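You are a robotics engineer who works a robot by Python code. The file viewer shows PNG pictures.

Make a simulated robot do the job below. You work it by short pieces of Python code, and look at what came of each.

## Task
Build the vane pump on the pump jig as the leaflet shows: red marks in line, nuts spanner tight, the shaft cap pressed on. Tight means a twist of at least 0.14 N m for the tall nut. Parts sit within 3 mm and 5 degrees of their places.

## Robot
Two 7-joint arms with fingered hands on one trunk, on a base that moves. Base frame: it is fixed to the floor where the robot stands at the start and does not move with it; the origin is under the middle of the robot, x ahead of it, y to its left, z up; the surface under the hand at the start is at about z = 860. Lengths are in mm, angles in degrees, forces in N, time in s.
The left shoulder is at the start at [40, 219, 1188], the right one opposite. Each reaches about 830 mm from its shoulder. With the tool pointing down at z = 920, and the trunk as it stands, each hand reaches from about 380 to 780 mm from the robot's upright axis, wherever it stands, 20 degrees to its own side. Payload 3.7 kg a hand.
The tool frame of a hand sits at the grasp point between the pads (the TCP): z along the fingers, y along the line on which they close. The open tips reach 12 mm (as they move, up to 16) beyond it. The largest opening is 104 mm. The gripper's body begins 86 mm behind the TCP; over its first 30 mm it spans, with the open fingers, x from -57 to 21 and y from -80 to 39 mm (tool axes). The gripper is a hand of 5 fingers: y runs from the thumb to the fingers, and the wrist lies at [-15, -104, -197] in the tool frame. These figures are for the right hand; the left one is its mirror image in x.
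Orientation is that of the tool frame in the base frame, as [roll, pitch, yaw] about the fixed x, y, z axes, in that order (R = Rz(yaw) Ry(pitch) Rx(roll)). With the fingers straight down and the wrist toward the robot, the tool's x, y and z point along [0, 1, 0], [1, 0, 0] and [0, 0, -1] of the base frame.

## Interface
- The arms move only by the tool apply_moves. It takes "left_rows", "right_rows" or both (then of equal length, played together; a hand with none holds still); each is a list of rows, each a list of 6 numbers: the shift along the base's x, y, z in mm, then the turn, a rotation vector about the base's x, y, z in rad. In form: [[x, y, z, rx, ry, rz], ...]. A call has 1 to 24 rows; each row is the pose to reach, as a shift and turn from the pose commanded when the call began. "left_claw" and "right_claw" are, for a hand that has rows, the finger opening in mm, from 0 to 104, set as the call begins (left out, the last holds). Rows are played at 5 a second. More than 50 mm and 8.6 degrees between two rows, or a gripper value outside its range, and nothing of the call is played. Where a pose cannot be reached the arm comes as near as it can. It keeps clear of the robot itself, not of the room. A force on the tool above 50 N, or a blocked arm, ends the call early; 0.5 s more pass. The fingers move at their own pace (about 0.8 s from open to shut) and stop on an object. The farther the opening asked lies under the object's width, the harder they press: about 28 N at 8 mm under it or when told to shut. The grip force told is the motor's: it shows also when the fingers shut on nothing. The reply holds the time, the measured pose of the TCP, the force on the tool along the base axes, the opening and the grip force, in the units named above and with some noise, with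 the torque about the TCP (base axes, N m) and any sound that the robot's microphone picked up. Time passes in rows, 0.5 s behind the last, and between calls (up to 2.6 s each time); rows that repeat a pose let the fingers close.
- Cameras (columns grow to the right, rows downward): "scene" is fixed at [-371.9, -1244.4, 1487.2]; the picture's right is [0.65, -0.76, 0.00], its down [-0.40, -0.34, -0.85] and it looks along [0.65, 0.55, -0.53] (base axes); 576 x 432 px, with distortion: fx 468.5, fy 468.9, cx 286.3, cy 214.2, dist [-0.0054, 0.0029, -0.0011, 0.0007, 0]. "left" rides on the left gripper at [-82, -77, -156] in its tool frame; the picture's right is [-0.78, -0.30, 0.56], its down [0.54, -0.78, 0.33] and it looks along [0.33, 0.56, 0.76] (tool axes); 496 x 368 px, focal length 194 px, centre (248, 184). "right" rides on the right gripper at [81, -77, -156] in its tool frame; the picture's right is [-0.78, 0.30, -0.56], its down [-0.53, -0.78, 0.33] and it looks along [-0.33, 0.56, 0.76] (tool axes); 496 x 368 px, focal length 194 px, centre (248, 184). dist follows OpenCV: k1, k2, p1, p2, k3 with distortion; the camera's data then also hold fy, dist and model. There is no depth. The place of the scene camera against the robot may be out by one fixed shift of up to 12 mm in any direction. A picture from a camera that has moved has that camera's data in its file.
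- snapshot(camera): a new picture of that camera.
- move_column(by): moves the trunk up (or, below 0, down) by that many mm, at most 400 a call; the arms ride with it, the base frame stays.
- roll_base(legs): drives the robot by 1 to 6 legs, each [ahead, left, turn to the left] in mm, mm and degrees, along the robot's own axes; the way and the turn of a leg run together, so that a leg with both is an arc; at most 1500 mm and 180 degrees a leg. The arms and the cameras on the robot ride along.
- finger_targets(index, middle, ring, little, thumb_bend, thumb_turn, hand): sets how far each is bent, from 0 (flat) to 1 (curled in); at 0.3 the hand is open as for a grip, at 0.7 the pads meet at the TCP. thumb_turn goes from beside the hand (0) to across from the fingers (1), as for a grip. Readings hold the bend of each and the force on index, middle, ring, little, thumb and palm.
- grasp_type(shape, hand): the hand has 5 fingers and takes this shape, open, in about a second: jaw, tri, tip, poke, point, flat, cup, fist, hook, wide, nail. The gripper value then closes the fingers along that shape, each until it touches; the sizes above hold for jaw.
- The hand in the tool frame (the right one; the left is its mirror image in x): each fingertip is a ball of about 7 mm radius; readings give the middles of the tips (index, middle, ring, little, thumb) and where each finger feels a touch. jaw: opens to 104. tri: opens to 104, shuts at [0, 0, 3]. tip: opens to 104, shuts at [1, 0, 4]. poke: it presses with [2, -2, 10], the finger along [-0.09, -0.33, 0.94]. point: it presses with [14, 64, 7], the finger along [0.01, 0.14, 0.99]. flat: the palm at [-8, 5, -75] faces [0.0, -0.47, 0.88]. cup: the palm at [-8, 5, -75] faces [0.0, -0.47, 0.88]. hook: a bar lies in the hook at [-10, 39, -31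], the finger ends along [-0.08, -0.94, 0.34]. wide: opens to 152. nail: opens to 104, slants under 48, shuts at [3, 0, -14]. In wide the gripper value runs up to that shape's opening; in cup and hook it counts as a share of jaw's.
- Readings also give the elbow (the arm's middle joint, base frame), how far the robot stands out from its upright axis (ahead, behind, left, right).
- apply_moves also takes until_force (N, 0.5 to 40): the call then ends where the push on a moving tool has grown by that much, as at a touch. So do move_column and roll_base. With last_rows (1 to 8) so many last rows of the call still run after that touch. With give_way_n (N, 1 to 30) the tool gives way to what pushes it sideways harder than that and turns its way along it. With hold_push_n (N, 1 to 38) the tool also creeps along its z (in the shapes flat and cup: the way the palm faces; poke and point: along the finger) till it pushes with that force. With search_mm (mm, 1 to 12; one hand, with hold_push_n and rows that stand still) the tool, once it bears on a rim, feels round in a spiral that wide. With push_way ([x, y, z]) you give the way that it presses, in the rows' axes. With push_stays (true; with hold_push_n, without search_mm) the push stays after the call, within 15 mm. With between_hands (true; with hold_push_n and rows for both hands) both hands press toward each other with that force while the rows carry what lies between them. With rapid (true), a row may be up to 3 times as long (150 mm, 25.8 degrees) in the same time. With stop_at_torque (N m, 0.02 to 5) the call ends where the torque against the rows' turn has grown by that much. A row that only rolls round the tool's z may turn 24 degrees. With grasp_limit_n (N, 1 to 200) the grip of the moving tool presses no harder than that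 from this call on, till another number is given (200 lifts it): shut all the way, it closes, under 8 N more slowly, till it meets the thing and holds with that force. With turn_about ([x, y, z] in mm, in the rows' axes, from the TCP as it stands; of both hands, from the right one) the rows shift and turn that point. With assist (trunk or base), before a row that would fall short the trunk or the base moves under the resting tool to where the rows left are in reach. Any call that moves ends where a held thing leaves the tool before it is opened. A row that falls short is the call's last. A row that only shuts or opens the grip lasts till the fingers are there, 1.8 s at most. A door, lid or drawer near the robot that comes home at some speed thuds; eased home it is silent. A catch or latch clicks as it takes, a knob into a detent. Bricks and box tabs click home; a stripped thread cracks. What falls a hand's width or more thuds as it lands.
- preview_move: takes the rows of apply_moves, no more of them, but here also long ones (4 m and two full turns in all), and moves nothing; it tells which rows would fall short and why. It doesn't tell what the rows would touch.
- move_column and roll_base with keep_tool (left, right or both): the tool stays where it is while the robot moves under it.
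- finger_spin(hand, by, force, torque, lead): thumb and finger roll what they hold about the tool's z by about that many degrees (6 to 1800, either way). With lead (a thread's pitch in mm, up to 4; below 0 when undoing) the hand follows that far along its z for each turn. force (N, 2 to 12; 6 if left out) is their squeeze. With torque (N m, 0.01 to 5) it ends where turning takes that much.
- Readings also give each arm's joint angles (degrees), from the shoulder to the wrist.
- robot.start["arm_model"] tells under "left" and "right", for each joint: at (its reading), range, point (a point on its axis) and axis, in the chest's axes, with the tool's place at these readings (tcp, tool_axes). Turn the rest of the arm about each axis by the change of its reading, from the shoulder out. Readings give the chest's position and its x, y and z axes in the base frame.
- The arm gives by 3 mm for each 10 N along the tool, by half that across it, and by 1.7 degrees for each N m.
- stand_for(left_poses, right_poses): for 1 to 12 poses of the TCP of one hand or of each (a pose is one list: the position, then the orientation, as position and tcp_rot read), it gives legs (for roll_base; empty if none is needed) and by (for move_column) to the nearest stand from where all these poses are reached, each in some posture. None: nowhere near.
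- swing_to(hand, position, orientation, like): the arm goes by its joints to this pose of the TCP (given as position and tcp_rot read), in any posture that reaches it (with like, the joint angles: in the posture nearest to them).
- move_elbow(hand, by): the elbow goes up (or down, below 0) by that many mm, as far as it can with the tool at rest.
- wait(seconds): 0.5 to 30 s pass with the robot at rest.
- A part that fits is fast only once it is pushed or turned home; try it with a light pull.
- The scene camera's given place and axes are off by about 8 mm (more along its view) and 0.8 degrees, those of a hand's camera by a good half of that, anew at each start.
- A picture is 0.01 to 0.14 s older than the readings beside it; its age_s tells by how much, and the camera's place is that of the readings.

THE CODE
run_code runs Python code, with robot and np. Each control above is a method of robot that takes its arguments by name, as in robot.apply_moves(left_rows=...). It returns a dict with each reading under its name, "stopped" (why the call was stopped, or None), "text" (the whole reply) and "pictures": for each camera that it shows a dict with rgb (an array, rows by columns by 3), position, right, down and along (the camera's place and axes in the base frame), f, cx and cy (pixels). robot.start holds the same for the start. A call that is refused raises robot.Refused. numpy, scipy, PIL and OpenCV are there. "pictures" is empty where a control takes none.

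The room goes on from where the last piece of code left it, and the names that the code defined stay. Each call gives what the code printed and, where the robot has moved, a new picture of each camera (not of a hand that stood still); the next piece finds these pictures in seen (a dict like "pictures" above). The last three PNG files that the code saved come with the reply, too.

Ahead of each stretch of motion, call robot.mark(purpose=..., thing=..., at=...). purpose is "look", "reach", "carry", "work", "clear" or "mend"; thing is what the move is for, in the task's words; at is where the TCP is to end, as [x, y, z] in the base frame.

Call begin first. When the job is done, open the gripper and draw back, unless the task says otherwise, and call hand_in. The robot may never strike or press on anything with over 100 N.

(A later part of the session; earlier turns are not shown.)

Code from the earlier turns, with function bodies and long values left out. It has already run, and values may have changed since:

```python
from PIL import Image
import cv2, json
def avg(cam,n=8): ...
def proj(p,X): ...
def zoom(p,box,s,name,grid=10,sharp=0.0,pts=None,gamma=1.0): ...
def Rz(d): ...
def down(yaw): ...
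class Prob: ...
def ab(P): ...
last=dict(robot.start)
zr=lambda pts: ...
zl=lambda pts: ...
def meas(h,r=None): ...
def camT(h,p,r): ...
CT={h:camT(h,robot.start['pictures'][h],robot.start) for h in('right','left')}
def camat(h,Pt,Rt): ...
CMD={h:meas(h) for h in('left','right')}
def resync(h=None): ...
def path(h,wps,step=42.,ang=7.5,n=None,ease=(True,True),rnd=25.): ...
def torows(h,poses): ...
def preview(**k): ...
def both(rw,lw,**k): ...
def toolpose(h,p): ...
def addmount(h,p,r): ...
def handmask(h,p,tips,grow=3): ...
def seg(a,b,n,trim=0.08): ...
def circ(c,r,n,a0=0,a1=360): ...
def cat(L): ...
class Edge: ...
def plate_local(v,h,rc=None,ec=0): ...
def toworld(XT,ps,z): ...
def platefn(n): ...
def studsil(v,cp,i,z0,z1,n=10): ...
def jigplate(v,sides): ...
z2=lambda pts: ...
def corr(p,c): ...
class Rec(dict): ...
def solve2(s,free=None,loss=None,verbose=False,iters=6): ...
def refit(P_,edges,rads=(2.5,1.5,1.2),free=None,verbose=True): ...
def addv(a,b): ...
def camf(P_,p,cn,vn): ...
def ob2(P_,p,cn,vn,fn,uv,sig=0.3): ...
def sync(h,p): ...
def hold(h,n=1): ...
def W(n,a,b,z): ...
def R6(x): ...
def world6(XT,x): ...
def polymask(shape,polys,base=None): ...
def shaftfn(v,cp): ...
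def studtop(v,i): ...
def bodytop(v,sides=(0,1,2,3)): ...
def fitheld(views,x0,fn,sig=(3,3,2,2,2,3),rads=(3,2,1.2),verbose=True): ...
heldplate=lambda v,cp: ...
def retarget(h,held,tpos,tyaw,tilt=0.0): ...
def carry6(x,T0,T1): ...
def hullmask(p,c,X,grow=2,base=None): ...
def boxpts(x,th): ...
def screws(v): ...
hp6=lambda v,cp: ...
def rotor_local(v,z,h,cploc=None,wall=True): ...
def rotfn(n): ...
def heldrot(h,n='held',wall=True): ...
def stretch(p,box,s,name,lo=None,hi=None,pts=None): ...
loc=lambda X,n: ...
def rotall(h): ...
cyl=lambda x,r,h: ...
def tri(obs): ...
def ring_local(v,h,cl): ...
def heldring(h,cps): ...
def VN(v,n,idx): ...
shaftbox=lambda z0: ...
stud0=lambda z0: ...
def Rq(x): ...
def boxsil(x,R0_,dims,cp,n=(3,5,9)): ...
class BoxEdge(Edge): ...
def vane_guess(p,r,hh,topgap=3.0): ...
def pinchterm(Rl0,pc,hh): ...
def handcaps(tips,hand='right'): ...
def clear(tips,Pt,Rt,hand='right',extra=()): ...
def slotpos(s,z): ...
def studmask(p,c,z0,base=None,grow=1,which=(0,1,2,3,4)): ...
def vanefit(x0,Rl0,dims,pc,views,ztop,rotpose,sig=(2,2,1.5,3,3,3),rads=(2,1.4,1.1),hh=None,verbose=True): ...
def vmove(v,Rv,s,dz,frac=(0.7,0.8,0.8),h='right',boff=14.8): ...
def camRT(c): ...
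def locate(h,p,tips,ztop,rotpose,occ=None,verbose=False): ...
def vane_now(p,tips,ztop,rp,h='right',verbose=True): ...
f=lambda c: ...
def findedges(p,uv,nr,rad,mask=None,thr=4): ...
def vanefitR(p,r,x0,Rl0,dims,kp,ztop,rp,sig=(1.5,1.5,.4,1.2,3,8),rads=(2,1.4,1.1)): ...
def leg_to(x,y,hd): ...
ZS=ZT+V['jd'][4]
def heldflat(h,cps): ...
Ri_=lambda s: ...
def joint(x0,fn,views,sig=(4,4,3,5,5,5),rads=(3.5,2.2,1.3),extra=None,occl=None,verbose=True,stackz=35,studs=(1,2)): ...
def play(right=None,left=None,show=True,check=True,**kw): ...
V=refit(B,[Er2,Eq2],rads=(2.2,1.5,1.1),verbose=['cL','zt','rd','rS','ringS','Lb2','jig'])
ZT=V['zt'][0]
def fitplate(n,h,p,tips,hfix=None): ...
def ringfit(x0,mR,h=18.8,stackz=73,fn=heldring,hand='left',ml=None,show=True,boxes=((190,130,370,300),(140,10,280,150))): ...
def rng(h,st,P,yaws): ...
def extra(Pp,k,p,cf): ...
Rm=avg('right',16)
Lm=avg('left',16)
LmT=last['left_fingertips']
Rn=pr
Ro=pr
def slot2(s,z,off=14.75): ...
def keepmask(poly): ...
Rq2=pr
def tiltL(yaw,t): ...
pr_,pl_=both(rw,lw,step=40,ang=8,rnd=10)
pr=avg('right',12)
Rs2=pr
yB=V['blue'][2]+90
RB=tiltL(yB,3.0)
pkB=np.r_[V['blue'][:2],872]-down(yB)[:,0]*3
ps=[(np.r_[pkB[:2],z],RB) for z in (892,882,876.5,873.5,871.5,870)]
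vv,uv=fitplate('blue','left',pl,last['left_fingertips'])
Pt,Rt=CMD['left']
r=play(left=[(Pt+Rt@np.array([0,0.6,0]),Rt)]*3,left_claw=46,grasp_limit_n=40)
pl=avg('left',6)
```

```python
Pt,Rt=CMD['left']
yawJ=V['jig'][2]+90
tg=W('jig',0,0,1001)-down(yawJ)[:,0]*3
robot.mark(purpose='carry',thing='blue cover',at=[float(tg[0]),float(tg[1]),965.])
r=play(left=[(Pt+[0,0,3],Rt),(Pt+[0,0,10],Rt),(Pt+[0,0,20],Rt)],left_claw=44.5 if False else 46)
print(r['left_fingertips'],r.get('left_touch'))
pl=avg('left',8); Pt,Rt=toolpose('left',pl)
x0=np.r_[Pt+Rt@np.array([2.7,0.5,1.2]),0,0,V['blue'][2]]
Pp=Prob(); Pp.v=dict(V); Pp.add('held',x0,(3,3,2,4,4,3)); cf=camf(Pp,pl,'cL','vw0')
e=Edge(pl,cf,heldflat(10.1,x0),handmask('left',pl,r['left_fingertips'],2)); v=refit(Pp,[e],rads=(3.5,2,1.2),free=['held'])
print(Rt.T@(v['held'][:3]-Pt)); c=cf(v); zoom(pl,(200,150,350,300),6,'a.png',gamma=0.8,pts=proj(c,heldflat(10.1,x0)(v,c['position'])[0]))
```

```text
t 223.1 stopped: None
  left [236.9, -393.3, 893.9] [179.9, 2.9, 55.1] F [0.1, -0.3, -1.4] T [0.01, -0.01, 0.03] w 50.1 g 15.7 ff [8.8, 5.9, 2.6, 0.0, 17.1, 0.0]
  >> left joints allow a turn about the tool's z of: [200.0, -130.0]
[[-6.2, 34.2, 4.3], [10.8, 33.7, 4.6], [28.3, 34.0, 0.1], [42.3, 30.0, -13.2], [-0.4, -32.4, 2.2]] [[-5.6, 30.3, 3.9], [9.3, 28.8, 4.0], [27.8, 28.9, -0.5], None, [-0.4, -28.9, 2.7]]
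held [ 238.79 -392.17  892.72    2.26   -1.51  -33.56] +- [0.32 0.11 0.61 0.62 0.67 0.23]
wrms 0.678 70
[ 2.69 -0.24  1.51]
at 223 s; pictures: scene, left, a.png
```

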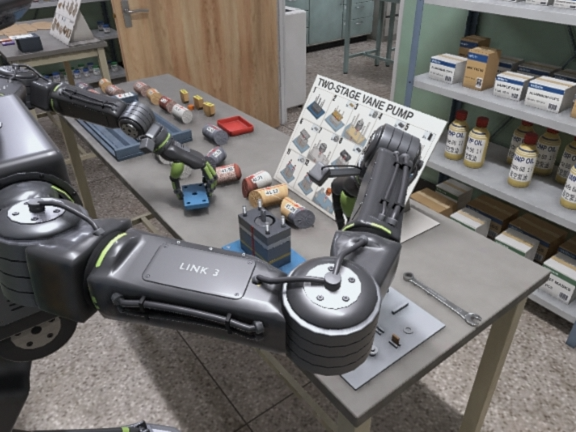

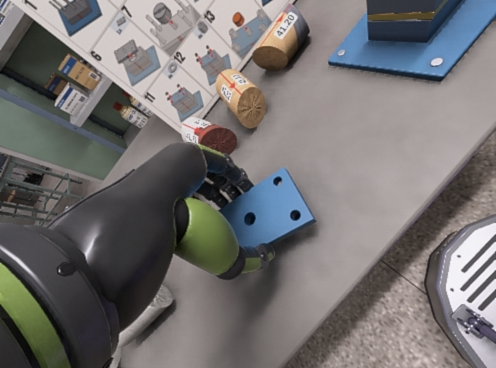

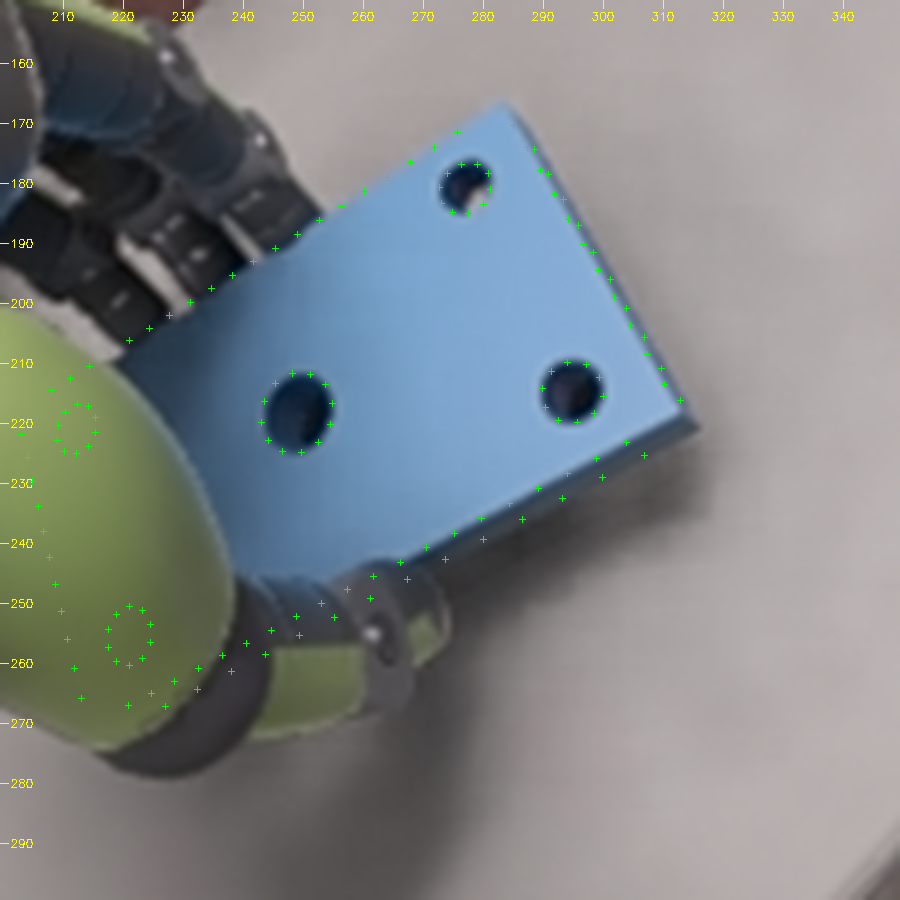

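```python
sync('left',pl); T0=CMD['left']; held0=v['held'].copy()
tp,tR=retarget('left',held0,W('jig',0,0,999),V['jig'][2],0.5)
wps=[(np.r_[T0[0][:2]+[-4,-20],950],None),(np.array([215,-540,1018.]),tiltL(68,2)),(tp+[0,0,20],tR),(tp,tR)]
ps=path('left',wps,step=40,ang=7,rnd=14)
for p_,R_ in ps: print(np.round(p_),end=' ')
r=play(left=ps)
pl=avg('left'); pr=avg('right')
x0=carry6(held0,T0,toolpose('left',pl))
zoom(pl,(190,130,370,300),5,'a.png',gamma=0.7); zoom(pr,(140,10,280,150),7,'b.png',gamma=0.7)
```

```text
sync left [ 237.48 -394.45  894.36] [179.72   2.79  55.04]
[ 236. -400.  911.] [ 234. -411.  940.] [ 230. -440.  964.] [ 225. -474.  982.] [ 220. -508. 1001.] [ 214. -543. 1017.] [ 208. -581. 1019.] [ 202. -620. 1020.] [ 196. -658. 1020.] [ 192. -680. 1012.] [ 192. -680. 1001.] t 225.9 stopped: None
  left [191.7, -682.0, 999.7] [-179.4, 4.1, 76.4] F [-0.7, -0.1, -1.3] T [-0.02, -0.05, 0.02] w 50.7 g 16.4 ff [7.8, 4.9, 2.0, 0.0, 14.8, 0.1]
  >> left joints allow a turn about the tool's z of: [230.0, -100.0]
at 226 s; pictures: scene, left, a.png, b.png
```

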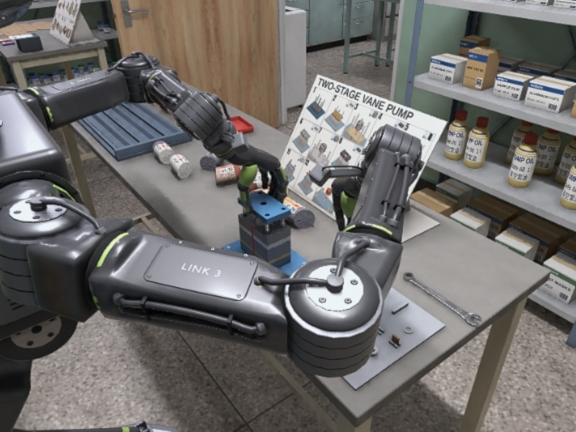

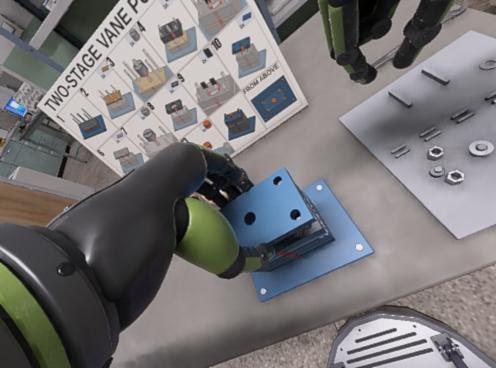

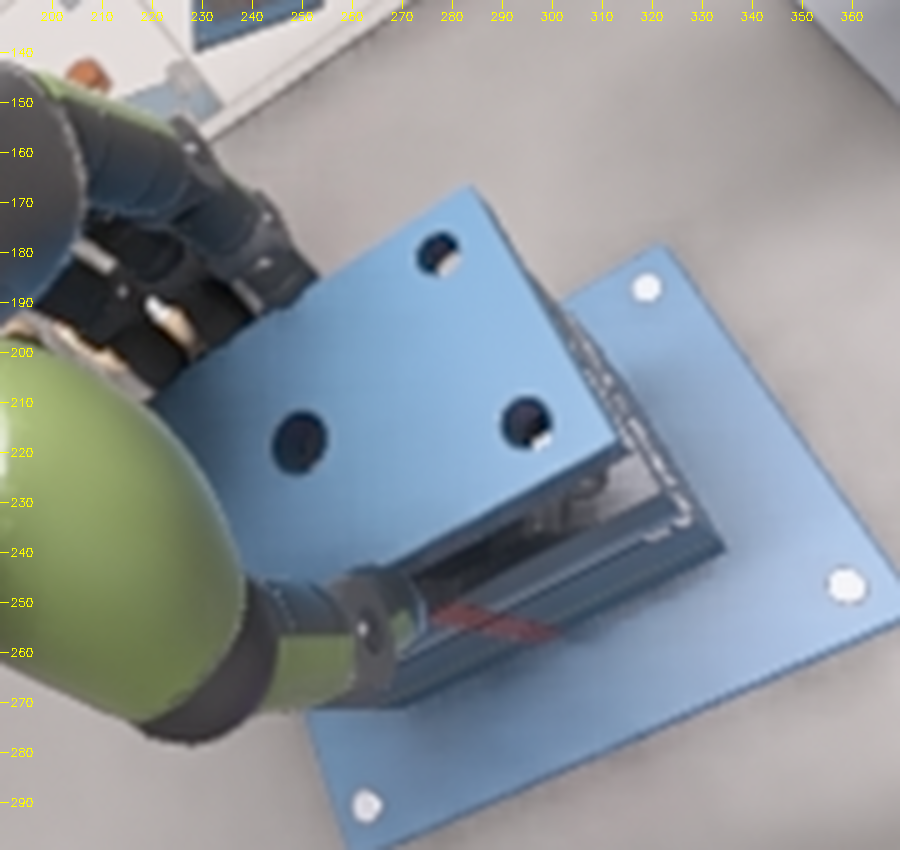

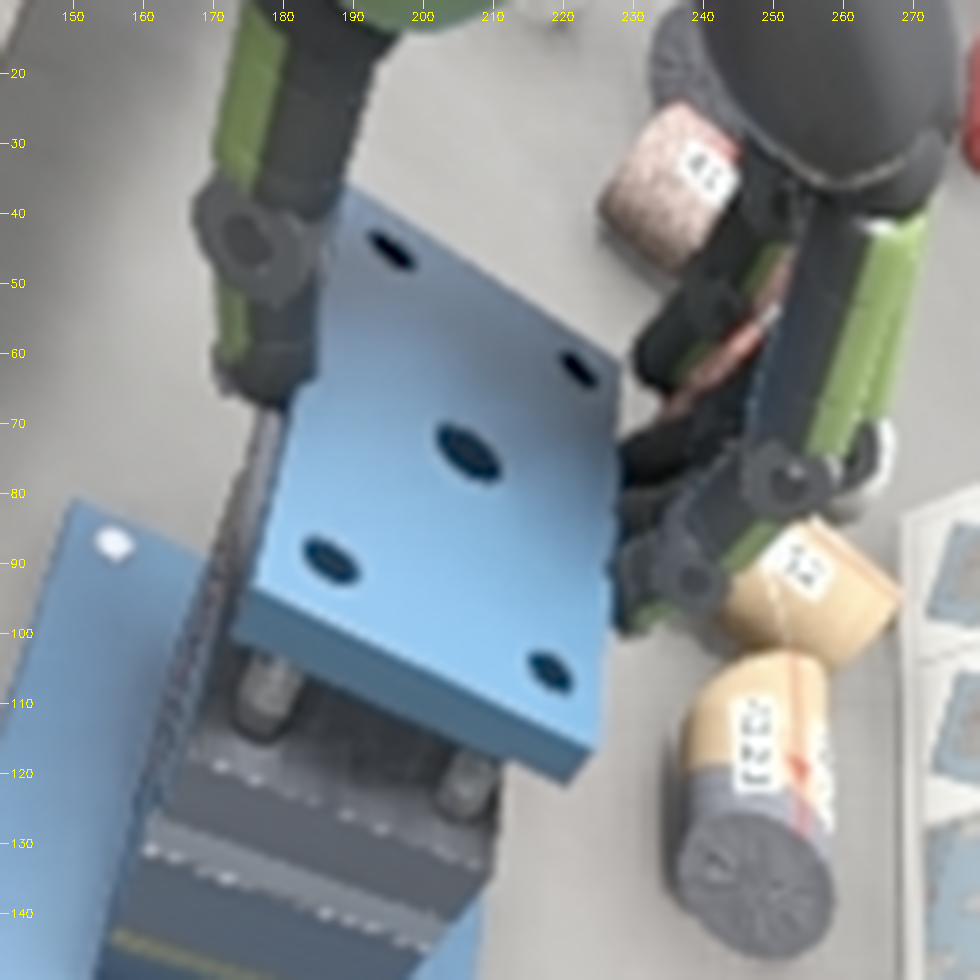

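```python
mR=polymask((368,496),[[(165,0),(197,0),(188,38),(186,62),(181,69),(168,67)],[(229,55),(245,0),(285,0),(270,85),(226,103),(226,85),(228,70)]])
v,hb=ringfit(x0,mR,h=10.1,stackz=93,fn=heldflat)
```

```text
Traceback (most recent call last):
  File "code90", line 32, in joint
    v=refit(Pp,es,rads=rads,free=free,verbose=verbose)
  File "code21", line 52, in refit
    v=P_.solve(free=free,loss='cauchy',verbose=verbose if k==len(rads)-1 else False)
  File "code21", line 26, in solve2
    r=t(s.v).ravel()
      ~^^^^^
  File "code20", line 57, in __call__
    c=s.camf(v); X,_=s.fn(v,c['position']); return (((proj(c,X)-s.e)*s.nr).sum(1)*s.w/s.sig)[s.ok]
                                                      ~~~~~~~~~^~~~
ValueError: operands could not be broadcast together with shapes (138,2) (124,2)
at 226 s; pictures: none, as the robot has not moved
```

```python
def heldflat(h,cps):
    def f(v,cp):
        x=v['held']; cl=Rz(cps[5]).T@(np.round(cp/10)*10-cps[:3]) ; a,b=v['dim'][:2]; L=[plate_local(v,0)]
        cl=Rz(cps[5]).T@(cp-cps[:3])
        if cl[0]<-a-32: L.append(seg((-a,b,-h),(-a,-b,-h),14))
        if cl[1]>b+50: L.append(seg((-a,b,-h),(a,b,-h),10))
        if cl[1]<-b-50: L.append(seg((-a,-b,-h),(a,-b,-h),10))
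        return world6(cat(L),x)
    return f
v,hb=ringfit(x0,mR,h=10.1,stackz=93,fn=heldflat)
```

```text
held [ 192.67 -680.26  996.68   -1.59    0.86  -12.31] +- [0.17 0.2  0.29 0.14 0.27 0.14]
vw0 [ 0.06  0.09 -0.1   0.59 -0.6   0.52  0.   -0.    0.  ] +- [0.05 0.06 0.06 0.27 0.26 0.29 0.   0.   0.  ]
vw1 [-0.07 -0.16 -0.14 -0.99  0.15 -0.5  -0.    0.   -0.  ] +- [0.05 0.05 0.06 0.28 0.29 0.33 0.   0.   0.  ]
wrms 0.565 233
rel jig [  0.53  -2.45 996.68] tilt [-1.59  0.86] dyaw -0.2799413649054543
bottom [  0.38  -2.73 986.58]
at 226 s; pictures: a.png, b.png
```

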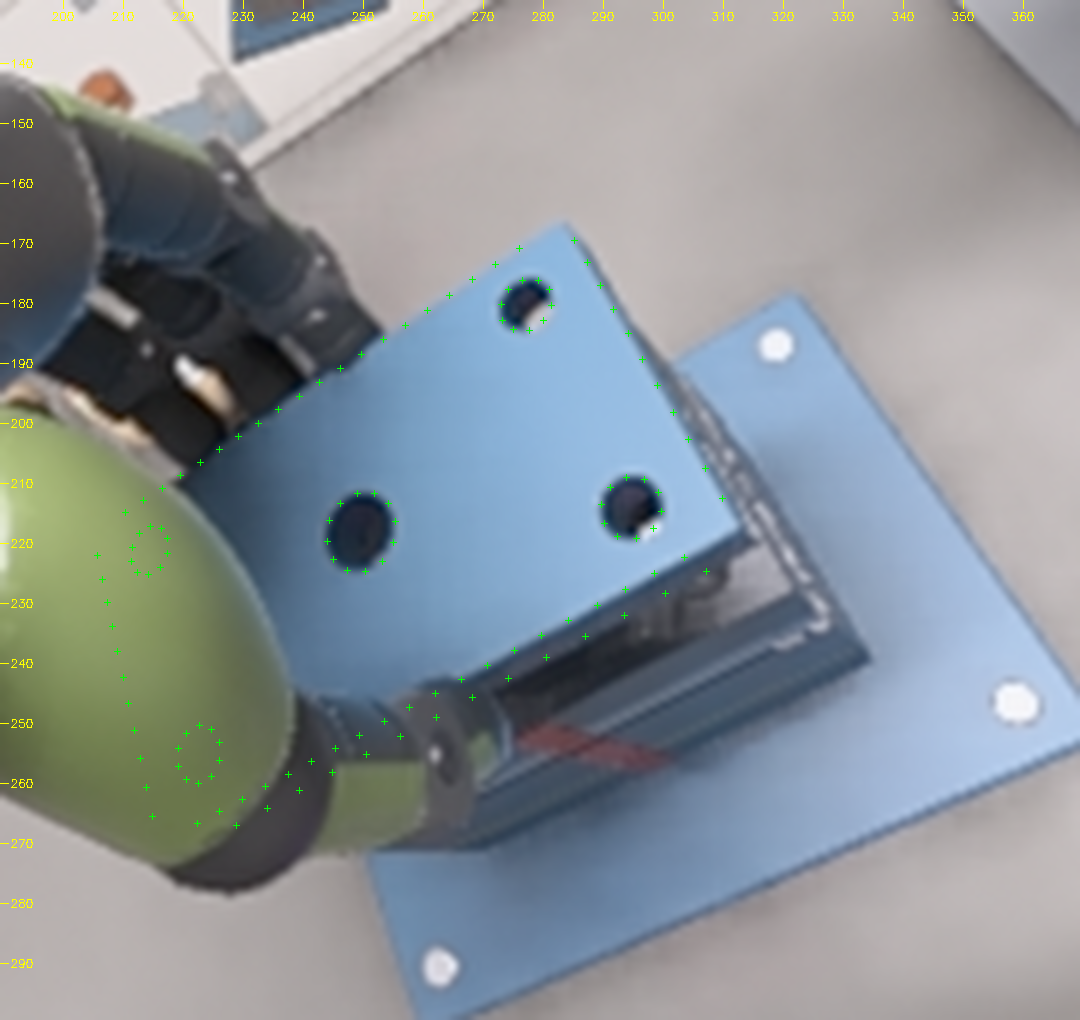

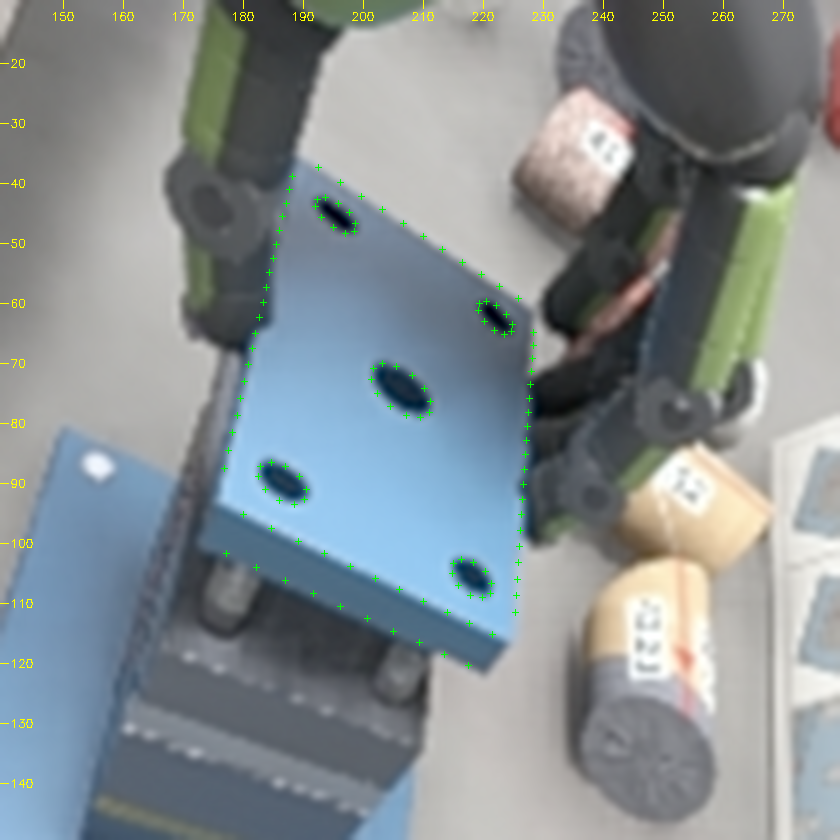

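```python
T0=CMD['left']
tp,tR=retarget('left',hb,W('jig',0,-0.7,ZS+3),V['jig'][2],1.0)
print(tp-T0[0])
ps=[(np.r_[tp[:2],T0[0][2]-0.5],tR),(np.r_[tp[:2],tp[2]+1.5],tR),(tp,tR)]
r=play(left=ps)
x0=carry6(v['held'],T0,CMD['left'])
pl=avg('left'); pr=avg('right')
mR=polymask((368,496),[[(165,0),(197,0),(188,40),(185,65),(180,72),(166,70)],[(228,55),(245,0),(285,0),(270,88),(225,106),(225,88),(227,72)]])
v,hb=ringfit(x0,mR,h=10.1,stackz=93,fn=heldflat,show=False)
```

```text
[-0.23  1.73 -4.64]
t 227.5 stopped: None
  left [191.3, -678.2, 995.1] [179.8, 2.5, 77.0] F [0.3, -0.4, -2.0] T [0.0, -0.01, 0.0] w 50.7 g 15.9 ff [7.7, 5.0, 2.0, 0.0, 14.8, 0.1]
  >> left joints allow a turn about the tool's z of: [230.0, -100.0]
held [ 191.8  -676.9   992.4     0.12    0.28  -11.78] +- [0.21 0.21 0.3  0.15 0.3  0.15]
vw0 [ 0.21  0.   -0.09  0.23 -1.06  0.72  0.   -0.    0.  ] +- [0.06 0.06 0.06 0.27 0.28 0.31 0.   0.   0.  ]
vw1 [-0.08 -0.18 -0.1  -0.88  0.28 -0.34 -0.    0.   -0.  ] +- [0.05 0.05 0.06 0.29 0.3  0.34 0.   0.   0.  ]
wrms 0.63 210
rel jig [ -1.03   0.65 992.4 ] tilt [0.12 0.28] dyaw 0.248348493148022
bottom [ -1.08   0.67 982.3 ]
at 228 s; pictures: scene, left
```

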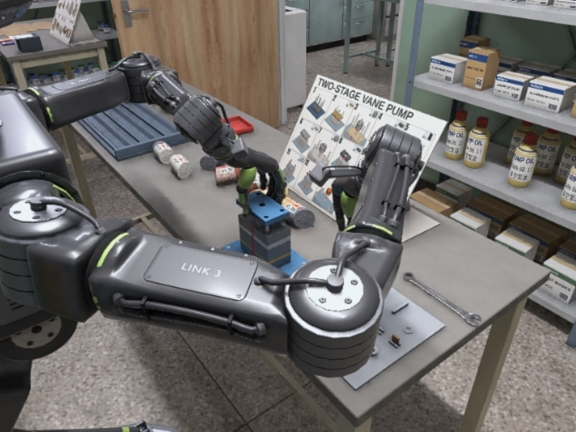

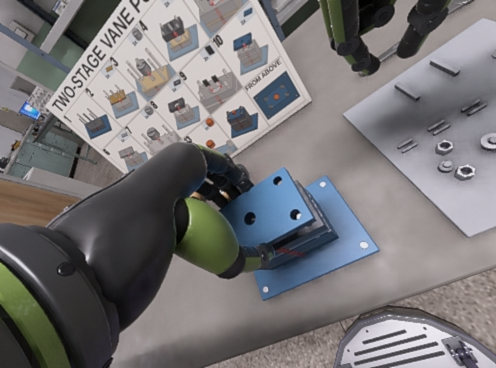

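```python
T0=CMD['left']
tp,tR=retarget('left',hb,W('jig',-0.3,0.3,hb[2]),V['jig'][2],0.5)
ps=[(tp+[0,0,-d],tR) for d in (0.3,2,4,6.5,10,14,18,21,24,27,29,30.5,32)]
r=play(left=ps,until_force=4.5)
print(r['left_fingertips'],r.get('left_touch'))
pl=avg('left'); pr=avg('right'); print(toolpose('left',pl)[0])
zoom(pl,(190,130,370,300),5,'a.png',gamma=0.7); zoom(pr,(140,30,260,170),7,'b.png',gamma=0.7)
```

```text
t 230.6 stopped: stopped in row 13 (left hand): the force on the tool changed by as much as was asked; the commanded pose now lies on the row's line, as far along as the tool got
  left [193.3, -679.5, 969.5] [179.8, 2.4, 76.5] F [0.0, -0.7, -0.8] T [0.0, 0.0, 0.03] w 50.2 g 15.5 ff [8.0, 5.2, 2.1, 0.0, 14.6, 0.1]
  >> left joints allow a turn about the tool's z of: [230.0, -100.0] | stopped in row 13 (left hand): the force on the tool changed by as much as was asked; the commanded pose now lies on the row's line, as far along as the tool got
[[-6.2, 34.2, 4.3], [10.8, 33.7, 4.6], [28.3, 34.0, 0.1], [42.3, 30.0, -13.2], [-0.4, -32.4, 2.2]] [[-5.4, 29.8, 4.4], [11.1, 29.2, 3.9], [27.2, 28.5, -0.2], None, [0.0, -28.1, 3.2]]
[ 191.69 -678.79  967.99]
at 231 s; pictures: scene, left, a.png, b.png
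```

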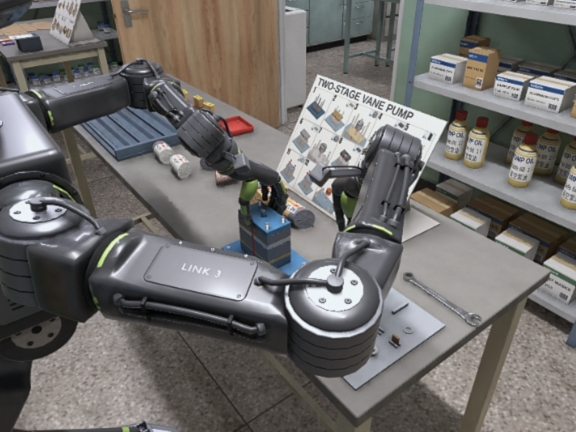

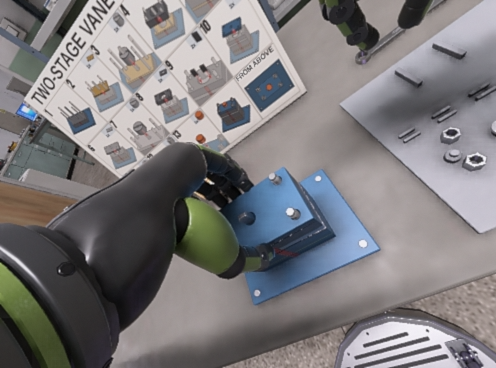

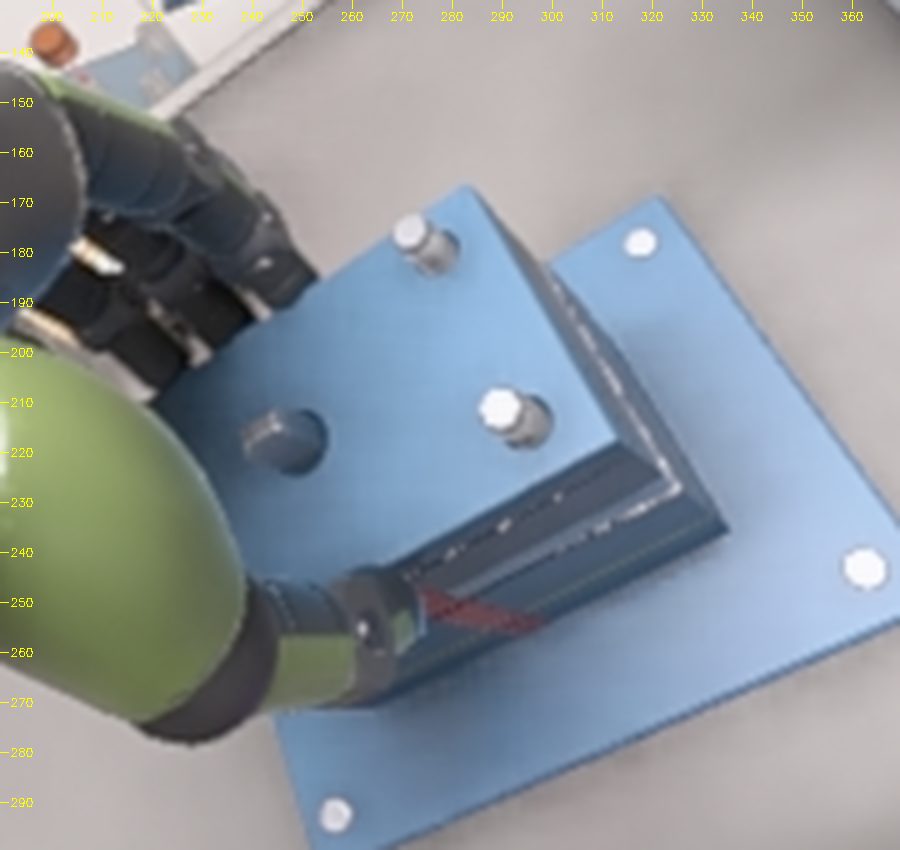

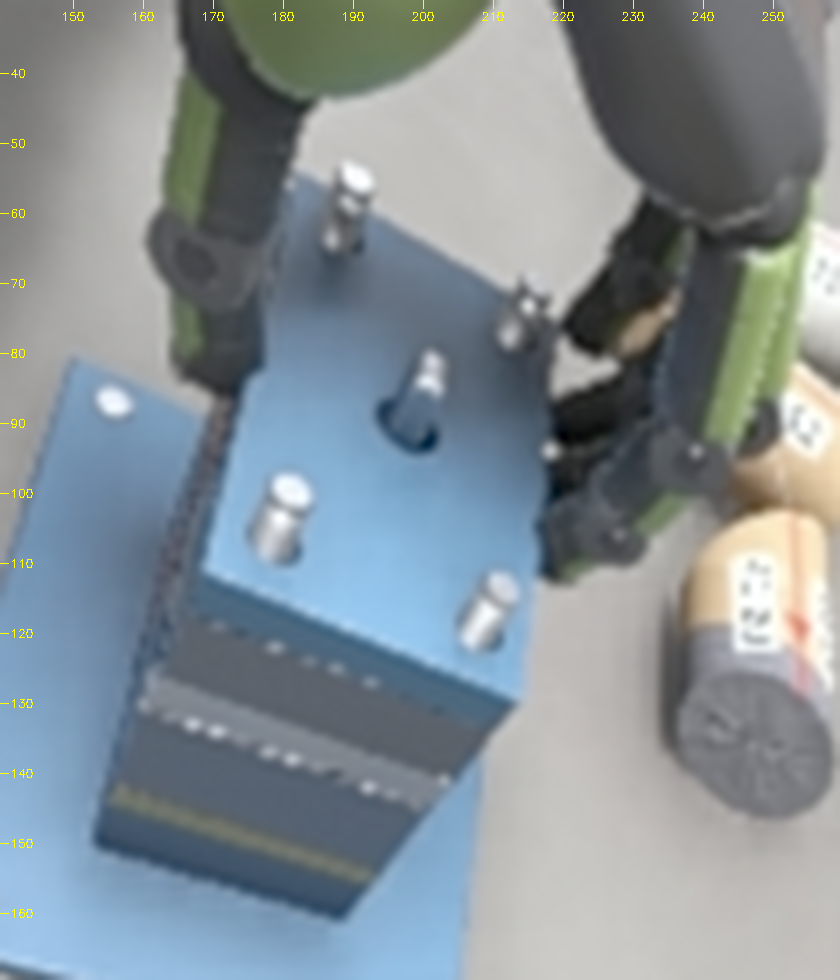

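```python
def fakepic(h,Pt,Rt):
    t,A=CT[h]; Ac=Rt@A; p=dict(pl if h=='left' else pr); p['position']=Pt+Rt@t; p['right'],p['down'],p['along']=Ac[:,0],Ac[:,1],Ac[:,2]; return p
S4=np.array([W('jig',a,b,975) for a,b in((-19,41),(-19,-41),(19,-41),(19,41))])
st=(*last['robot x, y, heading'],1175)
for (a,b,z,yw) in [(78,172,1005,2),(60,150,955,15),(70,140,950,25),(75,125,950,30),(60,165,940,10),(80,140,945,35)]:
    Pt=W('jig',a,b,z); p=fakepic('left',Pt,down(yw))
    print((a,b,z,yw),'cam',np.round(loc(p['position'],'jig')),'range',np.round(np.linalg.norm(S4-p['position'],axis=1)),np.round(proj(p,S4)).tolist(),rng('left',st,Pt,[yw]))
```

```text
(78, 172, 1005, 2) cam [-20. 227. 301.] range [263. 326. 329. 266.] [[320.0, 97.0], [303.0, 57.0], [279.0, 73.0], [290.0, 113.0]] [40]
(60, 150, 955, 15) cam [-48. 182. 251.] range [198. 263. 269. 207.] [[322.0, 89.0], [319.0, 27.0], [284.0, 46.0], [282.0, 104.0]] [44]
(70, 140, 950, 25) cam [-42. 152. 246.] range [174. 235. 241. 183.] [[359.0, 98.0], [368.0, 16.0], [321.0, 35.0], [307.0, 108.0]] [43]
(75, 125, 950, 30) cam [-37. 128. 246.] range [158. 214. 221. 167.] [[376.0, 124.0], [395.0, 27.0], [340.0, 44.0], [319.0, 127.0]] [42]
(60, 165, 940, 10) cam [-45. 206. 236.] range [206. 276. 282. 214.] [[303.0, 63.0], [296.0, 10.0], [264.0, 32.0], [265.0, 83.0]] [47]
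(80, 140, 945, 35) cam [-32. 133. 241.] range [157. 215. 221. 164.] [[403.0, 109.0], [435.0, 1.0], [370.0, 20.0], [338.0, 111.0]] [42]
at 231 s; pictures: none, as the robot has not moved
```

```python
Lc2=pl; Lc2T=r['left_fingertips']
TIPR=[[1.3,15.5,4.1],[-9.3,-3.9,-47.4],[-24.6,-6.6,-54.5],[-36.9,-7.7,-61.7],[0.1,-15.0,2.8]]
MV={'Rm':('right',Rm),'Rn':('right',Rn),'Ro':('right',Ro),'Rq2':('right',Rq2),'Rs2':('right',Rs2),'Lm':('left',Lm),'Lc2':('left',Lc2)}
init={'nA':(127,-869,873),'nB':(159.3,-883,873),'nC':(112.5,-932,874),'nD':(81.5,-944,874),'wa':(133.7,-910,872),'wb':(117,-998,872),'wf1':(202,-1016,864),'wf2':(83.5,-980,864),'p1':(143,-866,875),'p2':(125.8,-952,875)}
tiles=[]
for nm,(h,p) in MV.items():
    c=corr(p,V['cR' if h=='right' else 'cL']); row=[]
    for k,X in init.items():
        u=proj(c,np.array([X],float))[0]; 
        M=np.float32([[4.5,0,70-4.5*u[0]],[0,4.5,70-4.5*u[1]]])
        t=cv2.warpAffine(p['rgb'],M,(140,140),flags=cv2.INTER_LANCZOS4); cv2.drawMarker(t,(70,70),(0,255,0),cv2.MARKER_CROSS,5,1); cv2.putText(t,nm+' '+k,(2,12),0,0.4,(255,255,0),1); row.append(t)
    tiles.append(np.concatenate(row,1))
Image.fromarray(np.concatenate(tiles,0)).save('a.png')
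```

```text
at 231 s; pictures: a.png
```

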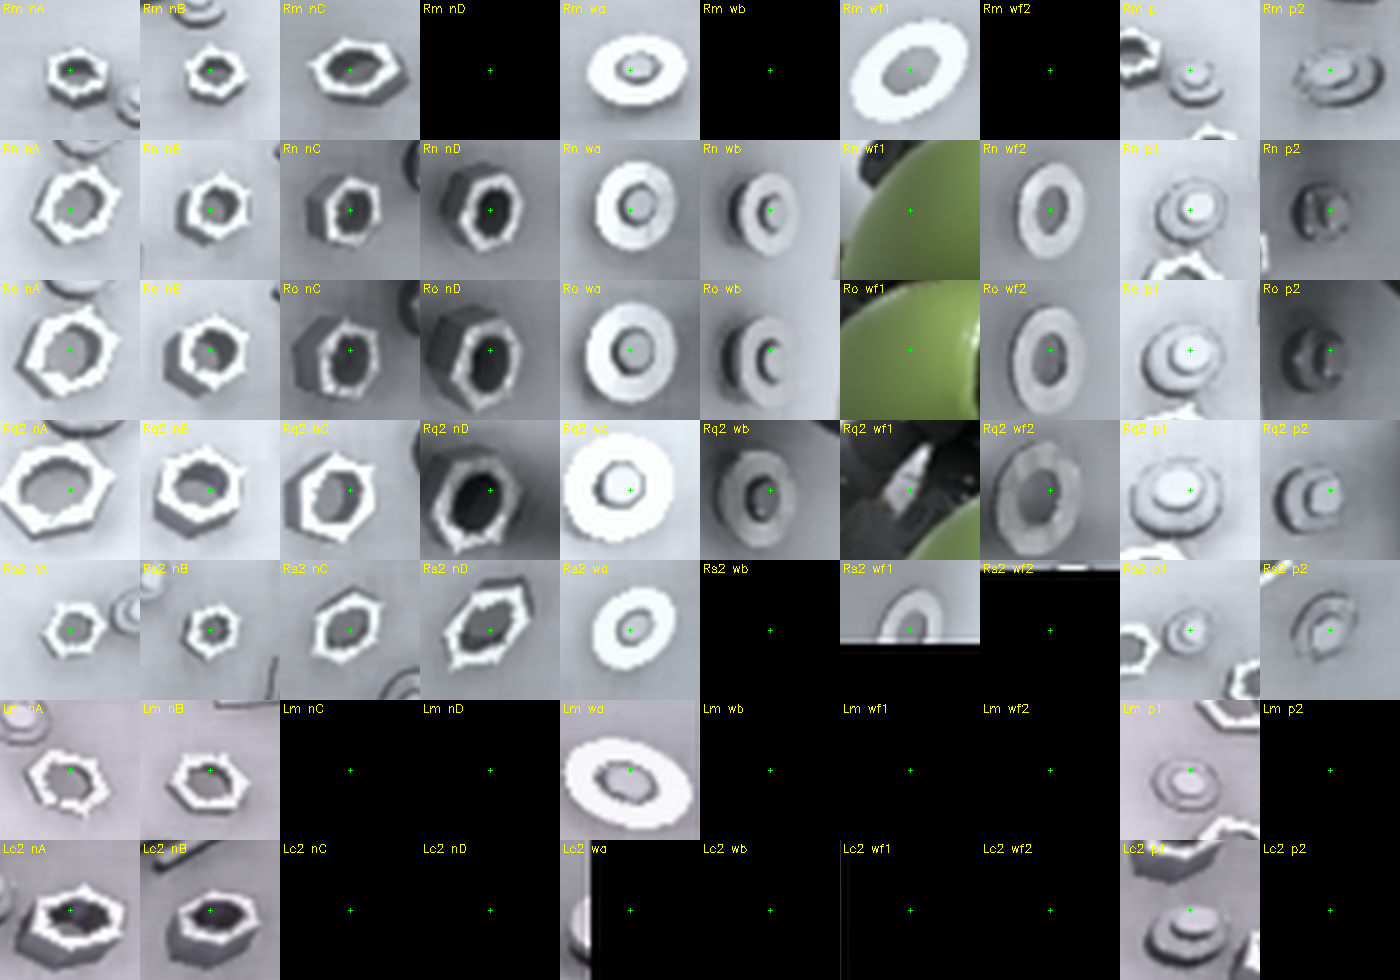

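```python
def hexpts(x,y,z,yaw,af,n=3):
    R_=af/np.sqrt(3); a=np.radians(yaw+30+60*np.arange(7)); C=np.c_[x+R_*np.cos(a),y+R_*np.sin(a),np.full(7,z)]
    return cat([seg(C[i],C[i+1],n,.28) for i in range(6)])
def nutfn(n):
    return lambda v,cp:cat([hexpts(*v[n][:4],v['nd'][0]),circ(v[n][:3],v['nd'][1],10)])
def washfn(n,inner=True):
    return lambda v,cp:cat([circ(v[n][:3],v['wd'][0],18)]+([circ(v[n][:3],v['wd'][1],10)] if inner else []))
# first yaw guesses by scanning in the sharpest view
from scipy.ndimage import map_coordinates
def hexscan(p,c,X,af=13.0):
    g=p['rgbf'].mean(2); best=[]
    for yw in range(0,60,2):
      for dx in(-1.5,-.75,0,.75,1.5):
        for dy in(-1.5,-.75,0,.75,1.5):
            a=proj(c,hexpts(X[0]+dx,X[1]+dy,X[2],yw,af-1.4,5)[0]); b=proj(c,hexpts(X[0]+dx,X[1]+dy,X[2],yw,af+1.4,5)[0])
            best.append((float((map_coordinates(g,a[:,::-1].T,order=1)-map_coordinates(g,b[:,::-1].T,order=1)).mean()),yw,dx,dy))
    return max(best)
for k in ['nA','nB','nC','nD']:
    print(k,[hexscan(MV[nm][1],corr(MV[nm][1],V['cR']),init[k]) for nm in('Rn','Ro','Rq2','Rs2')])
```

```text
nA [(71.30318450927734, 30, 1.5, -1.5), (69.74324798583984, 36, 0, -0.75), (52.88481903076172, 58, 0, 1.5), (49.74784851074219, 32, 1.5, 0)]
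nB [(64.0247573852539, 48, 1.5, -1.5), (68.30315399169922, 40, 0, -0.75), (59.87794494628906, 46, 0.75, 1.5), (57.468318939208984, 50, 0.75, 0)]
nC [(63.714725494384766, 28, 0, -0.75), (59.76887130737305, 50, -1.5, 0), (76.83883666992188, 50, -1.5, 1.5), (71.8346176147461, 56, -0.75, 0.75)]
nD [(68.37535858154297, 14, 0, -0.75), (59.511451721191406, 14, -1.5, 0), (64.2225570678711, 16, -1.5, 1.5), (81.4383773803711, 24, -0.75, 0.75)]
at 231 s; pictures: none, as the robot has not moved
```

```python
Pm=Prob(); Pm.v=dict(V)
for k,yw in zip(['nA','nB','nC','nD'],(32,46,52,17)): Pm.add(k,np.r_[init[k],yw],(4,4,4,15))
for k in ['wa','wb','wf1','wf2']: Pm.add(k,np.array(init[k],float),(4,4,4 if k in('wa','wb') else 2))
Pm.add('nd',np.array([13.,4.0]),(1,1)); Pm.add('wd',np.array([9.,4.4]),(2,1))
vis={'Rm':'nA nB nC wa wf1','Rn':'nA nB nC nD wa wb wf2','Ro':'nA nB nC nD wa wb wf2','Rq2':'nA nB nC nD wa wb wf2','Rs2':'nA nB nC nD wa','Lm':'nA nB wa','Lc2':'nA nB'}
shift={'Rm':(1.3,0),'Rn':(1,-1),'Ro':(-.3,.2),'Rq2':(-2.2,1.5),'Rs2':(0.3,0),'Lm':(0,3),'Lc2':(1,1.2)}
es=[]; CF={}
for nm,(h,p) in MV.items():
    cn='cR' if h=='right' else 'cL'; cf=camf(Pm,p,cn,'m'+nm); CF[nm]=cf
    Pm.pr['m'+nm]=(np.zeros(9),np.array([.15,.15,.15,1.2,1.2,1.2,1e-3,1e-3,1e-3]))
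    hm=handmask(h,p,TIPR if h=='right' else LmT,2)
    for k in vis[nm].split():
        es.append(Edge(p,cf,nutfn(k) if k[0]=='n' else washfn(k,k[1]=='f'),hm))
    c=corr(p,V[cn]); stack=hullmask(p,c,np.array([W('jig',a*31,b*55,z) for a in(-1,1) for b in(-1,1) for z in(ZT+5,965)]),2,hm)
    es.append(Edge(p,cf,lambda v,cp:screws(v),stack))
# start from clicked centres
def click(nm,k,du):
    h,p=MV[nm]; u=proj(corr(p,V['cR' if h=='right' else 'cL']),np.array([init[k]],float))[0]+np.array(du)/4.5
    return lambda v:(proj(CF[nm](v),v[k][None,:3])[0]-u)/0.7
cl={'Rm':{'nA':(7,1),'nB':(5,1),'nC':(4,0),'wa':(7,1),'wf1':(0,0)},'Rn':{'nA':(9,-6),'nB':(11,-5),'nC':(4,2),'nD':(4,-2),'wa':(6,-3),'wb':(1,3),'wf2':(1,0)},
'Ro':{'nA':(2,1),'nB':(5,2),'nC':(2,9),'nD':(-3,9),'wa':(1,2),'wf2':(-2,10)},'Rq2':{'nA':(-14,-4),'nB':(-9,-4),'nC':(-13,7),'nD':(-14,10),'wa':(-11,-2),'wb':(-13,9),'wf2':(-12,8)},
'Rs2':{'nA':(5,-1),'nB':(2,0),'nC':(-2,-2),'nD':(-1,-3),'wa':(4,-2)},'Lm':{'nA':(-3,12),'nB':(1,12),'wa':(-2,13)},'Lc2':{'nA':(6,4),'nB':(5,3)}}
tmp=[click(nm,k,du) for nm in cl for k,du in cl[nm].items()]
free=['nA','nB','nC','nD','wa','wb','wf1','wf2']+['m'+nm for nm in MV]
Pm.terms+=tmp; Pm.solve(free=free,loss='cauchy',verbose=False); Pm.terms=[t for t in Pm.terms if t not in tmp]
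vm=refit(Pm,es,rads=(1.8,1.3,1.1),free=free+['nd','wd'])
tiles=[]
for nm,(h,p) in MV.items():
    c=CF[nm](vm); row=[]
    for k in ['nA','nB','nC','nD','wa','wb','wf1','wf2']:
        u=proj(c,vm[k][None,:3])[0]; s=5.5
        M=np.float32([[s,0,80-s*u[0]],[0,s,80-s*u[1]]])
        t=cv2.warpAffine(p['rgb'],M,(160,160),flags=cv2.INTER_LANCZOS4)
        for q in proj(c,(nutfn(k) if k[0]=='n' else washfn(k))(vm,None)[0]): cv2.circle(t,tuple(np.int32(np.round((q-u)*s+80))),1,(255,0,0),-1)
        cv2.putText(t,nm+' '+k,(2,12),0,0.4,(255,255,0),1); row.append(t)
    tiles.append(np.concatenate(row,1))
Image.fromarray(np.concatenate(tiles,0)).save('a.png')
```

```text
nA [ 126.45 -868.78  874.43   29.34] +- [0.16 0.19 0.48 1.49]
nB [ 158.47 -882.88  874.43   46.36] +- [0.17 0.2  0.48 1.73]
nC [ 110.53 -931.16  874.77   53.33] +- [0.2  0.31 0.57 1.86]
nD [  79.59 -943.1   874.38   17.49] +- [0.25 0.37 0.69 1.88]
wa [ 133.   -909.21  873.76] +- [0.18 0.26 0.55]
wb [ 114.58 -995.62  873.25] +- [0.27 0.92 1.19]
wf1 [  200.06 -1015.63   865.05] +- [0.41 0.52 1.67]
wf2 [  81.81 -979.3   863.66] +- [0.28 0.63 0.92]
nd [12.47  4.29] +- [0.05 0.03]
wd [9.19 4.6 ] +- [0.04 0.07]
mRm [ 0.12 -0.17 -0.03 -0.83 -0.97 -0.62 -0.    0.    0.  ] +- [0.09 0.1  0.1  0.67 0.67 0.52 0.   0.   0.  ]
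mRn [-0.08 -0.06 -0.04 -1.31  0.95 -0.86 -0.    0.   -0.  ] +- [0.1  0.11 0.07 0.44 0.43 0.34 0.   0.   0.  ]
mRo [ 0.03 -0.11  0.04 -0.36  0.52  0.39  0.    0.    0.  ] +- [0.12 0.13 0.09 0.47 0.38 0.4  0.   0.   0.  ]
mRq2 [-0.07  0.12 -0.07  0.22  1.07  1.36  0.   -0.   -0.  ] +- [0.12 0.13 0.09 0.45 0.41 0.36 0.   0.   0.  ]
mRs2 [ 0.05 -0.13 -0.09 -0.96 -0.08 -0.51  0.    0.    0.  ] +- [0.09 0.11 0.08 0.6  0.55 0.48 0.   0.   0.  ]
mLm [ 0.17  0.05  0.01  0.03 -1.68 -0.68 -0.   -0.    0.  ] +- [0.11 0.12 0.1  0.63 0.65 0.54 0.   0.   0.  ]
mLc2 [ 0.1   0.01 -0.07  0.21 -1.33  0.7   0.   -0.    0.  ] +- [0.11 0.12 0.08 0.56 0.56 0.4  0.   0.   0.  ]
wrms 0.44 1032
at 231 s; pictures: a.png
```

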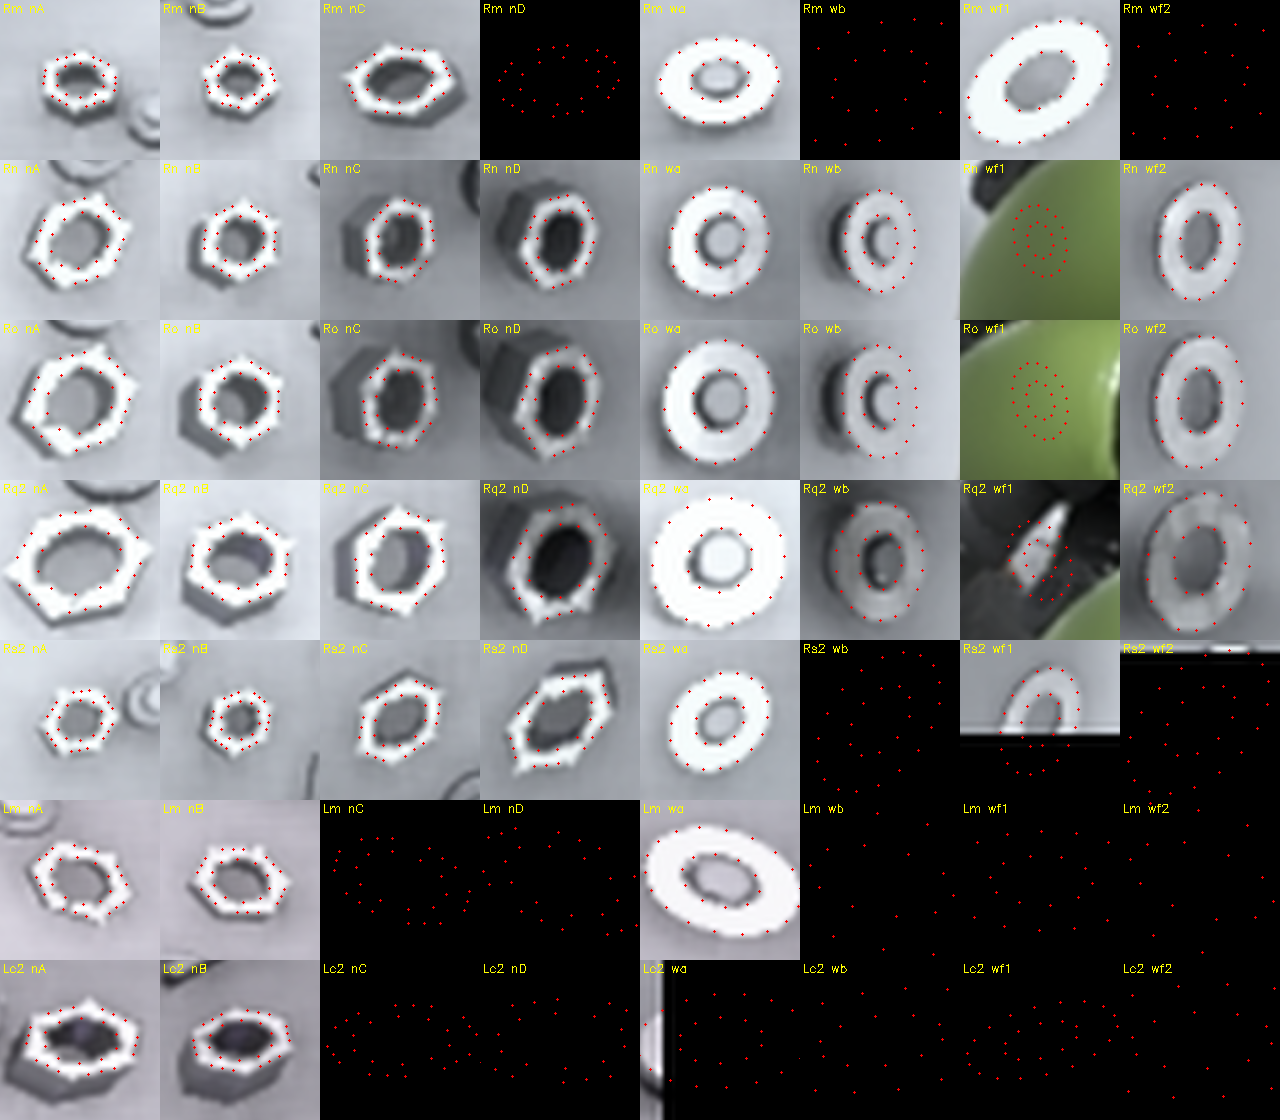

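```python
for k in ['nA','nB','nC','nD','wa','wb','wf1','wf2','nd','wd']: V[k]=vm[k].copy()
sync('left',pl); sync('right',pr)
Pt,Rt=CMD['left']
r=play(left=[(Pt+[0,0,-1.2],Rt),(Pt+[0,0,-2.0],Rt)])
robot.mark(purpose='clear',thing='blue cover',at=[float(Pt[0]),float(Pt[1]),1005.])
Pt,Rt=CMD['left']
LW=W('jig',75,160,965); LWy=20
lw=[(np.r_[Pt[:2],1004],None),(W('jig',45,110,1004),40),(LW,LWy)]
Rw_=down(78); pw=np.r_[V['wa'][:2],897]-Rw_[:,0]*0.7
rw=[(np.r_[pw[:2],925],78),(pw,78)]
pr_,pl_=both(rw,lw,step=36,ang=7.5,rnd=10)
pl_=[(Pt,Rt),(Pt+[0,0,4],Rt)]+pl_; pr_=hold('right',2)+pr_
for a_,b_ in zip(pr_,pl_): print(np.round(a_[0]),np.round(loc(b_[0],'jig')+[0,0,ZT]))
robot.mark(purpose='reach',thing='washer',at=[float(pw[0]),float(pw[1]),877.])
r=play(right=pr_,left=pl_,left_claw=66,right_claw=27)
pl=avg('left',12); pr=avg('right',12); print(r['right_fingertips'])
zoom(pl,(240,0,380,170),6,'a.png',gamma=0.8); c=corr(pr,V['cR']); zoom(pr,(190,180,290,270),10,'b.png',pts=proj(c,washfn('wa')(V,None)[0]))
```

```text
sync left [ 191.69 -678.79  967.99] [179.8    2.39  76.51]
sync right [ 216.31 -860.77 1000.68] [179.87  -0.27 148.13]
t 231.1 stopped: None
  left [193.0, -679.4, 969.3] [179.7, 2.4, 76.5] F [0.8, -0.2, 2.3] T [0.0, 0.05, -0.03] w 50.2 g 15.7 ff [8.3, 5.4, 2.1, 0.0, 14.7, 0.0]
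  >> left joints allow a turn about the tool's z of: [230.0, -100.0]
[ 216. -861. 1001.] [ -1.  -1. 966.]
[ 216. -861. 1001.] [ -1.  -1. 970.]
[ 212. -863.  997.] [ -1.  -1. 979.]
[ 205. -867.  991.] [   0.    1. 1003.]
[ 197. -872.  983.] [   8.   20. 1004.]
[ 188. -878.  975.] [  16.   39. 1004.]
[ 179. -883.  967.] [  24.   58. 1004.]
[ 170. -888.  959.] [  31.   77. 1004.]
[ 162. -893.  951.] [  39.   96. 1004.]
[ 153. -898.  943.] [  47.  114. 1001.]
[ 144. -903.  935.] [ 57. 130. 989.]
[ 135. -908.  927.] [ 66. 145. 977.]
[ 133. -910.  908.] [ 72. 155. 969.]
[ 133. -910.  897.] [ 75. 160. 965.]
t 235.5 stopped: None
  right [134.1, -909.5, 896.2] [-179.9, 0.1, 77.9] F [0.1, -0.6, -0.8] T [0.0, 0.01, 0.01] w 26.9 g 0.0 ff [0.0, 0.1, 0.0, 0.0, 0.0, 0.1]
  left [300.1, -537.5, 966.7] [180.0, 0.0, 20.1] F [0.1, 0.2, -0.3] T [-0.03, -0.01, -0.01] w 67.0 g 0.0 ff [0.0, 0.0, 0.1, 0.1, 0.1, 0.1]
  >> left joints allow a turn about the tool's z of: [150.0, -180.0] | right joints allow a turn about the tool's z of: [110.0, -220.0]
[[-0.2, 20.4, 3.0], [-9.3, -4.1, -47.1], [-25.8, -7.0, -56.4], [-36.1, -8.2, -61.7], [-0.8, -22.3, 2.4]]
at 236 s; pictures: scene, right, left, a.png, b.png
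```

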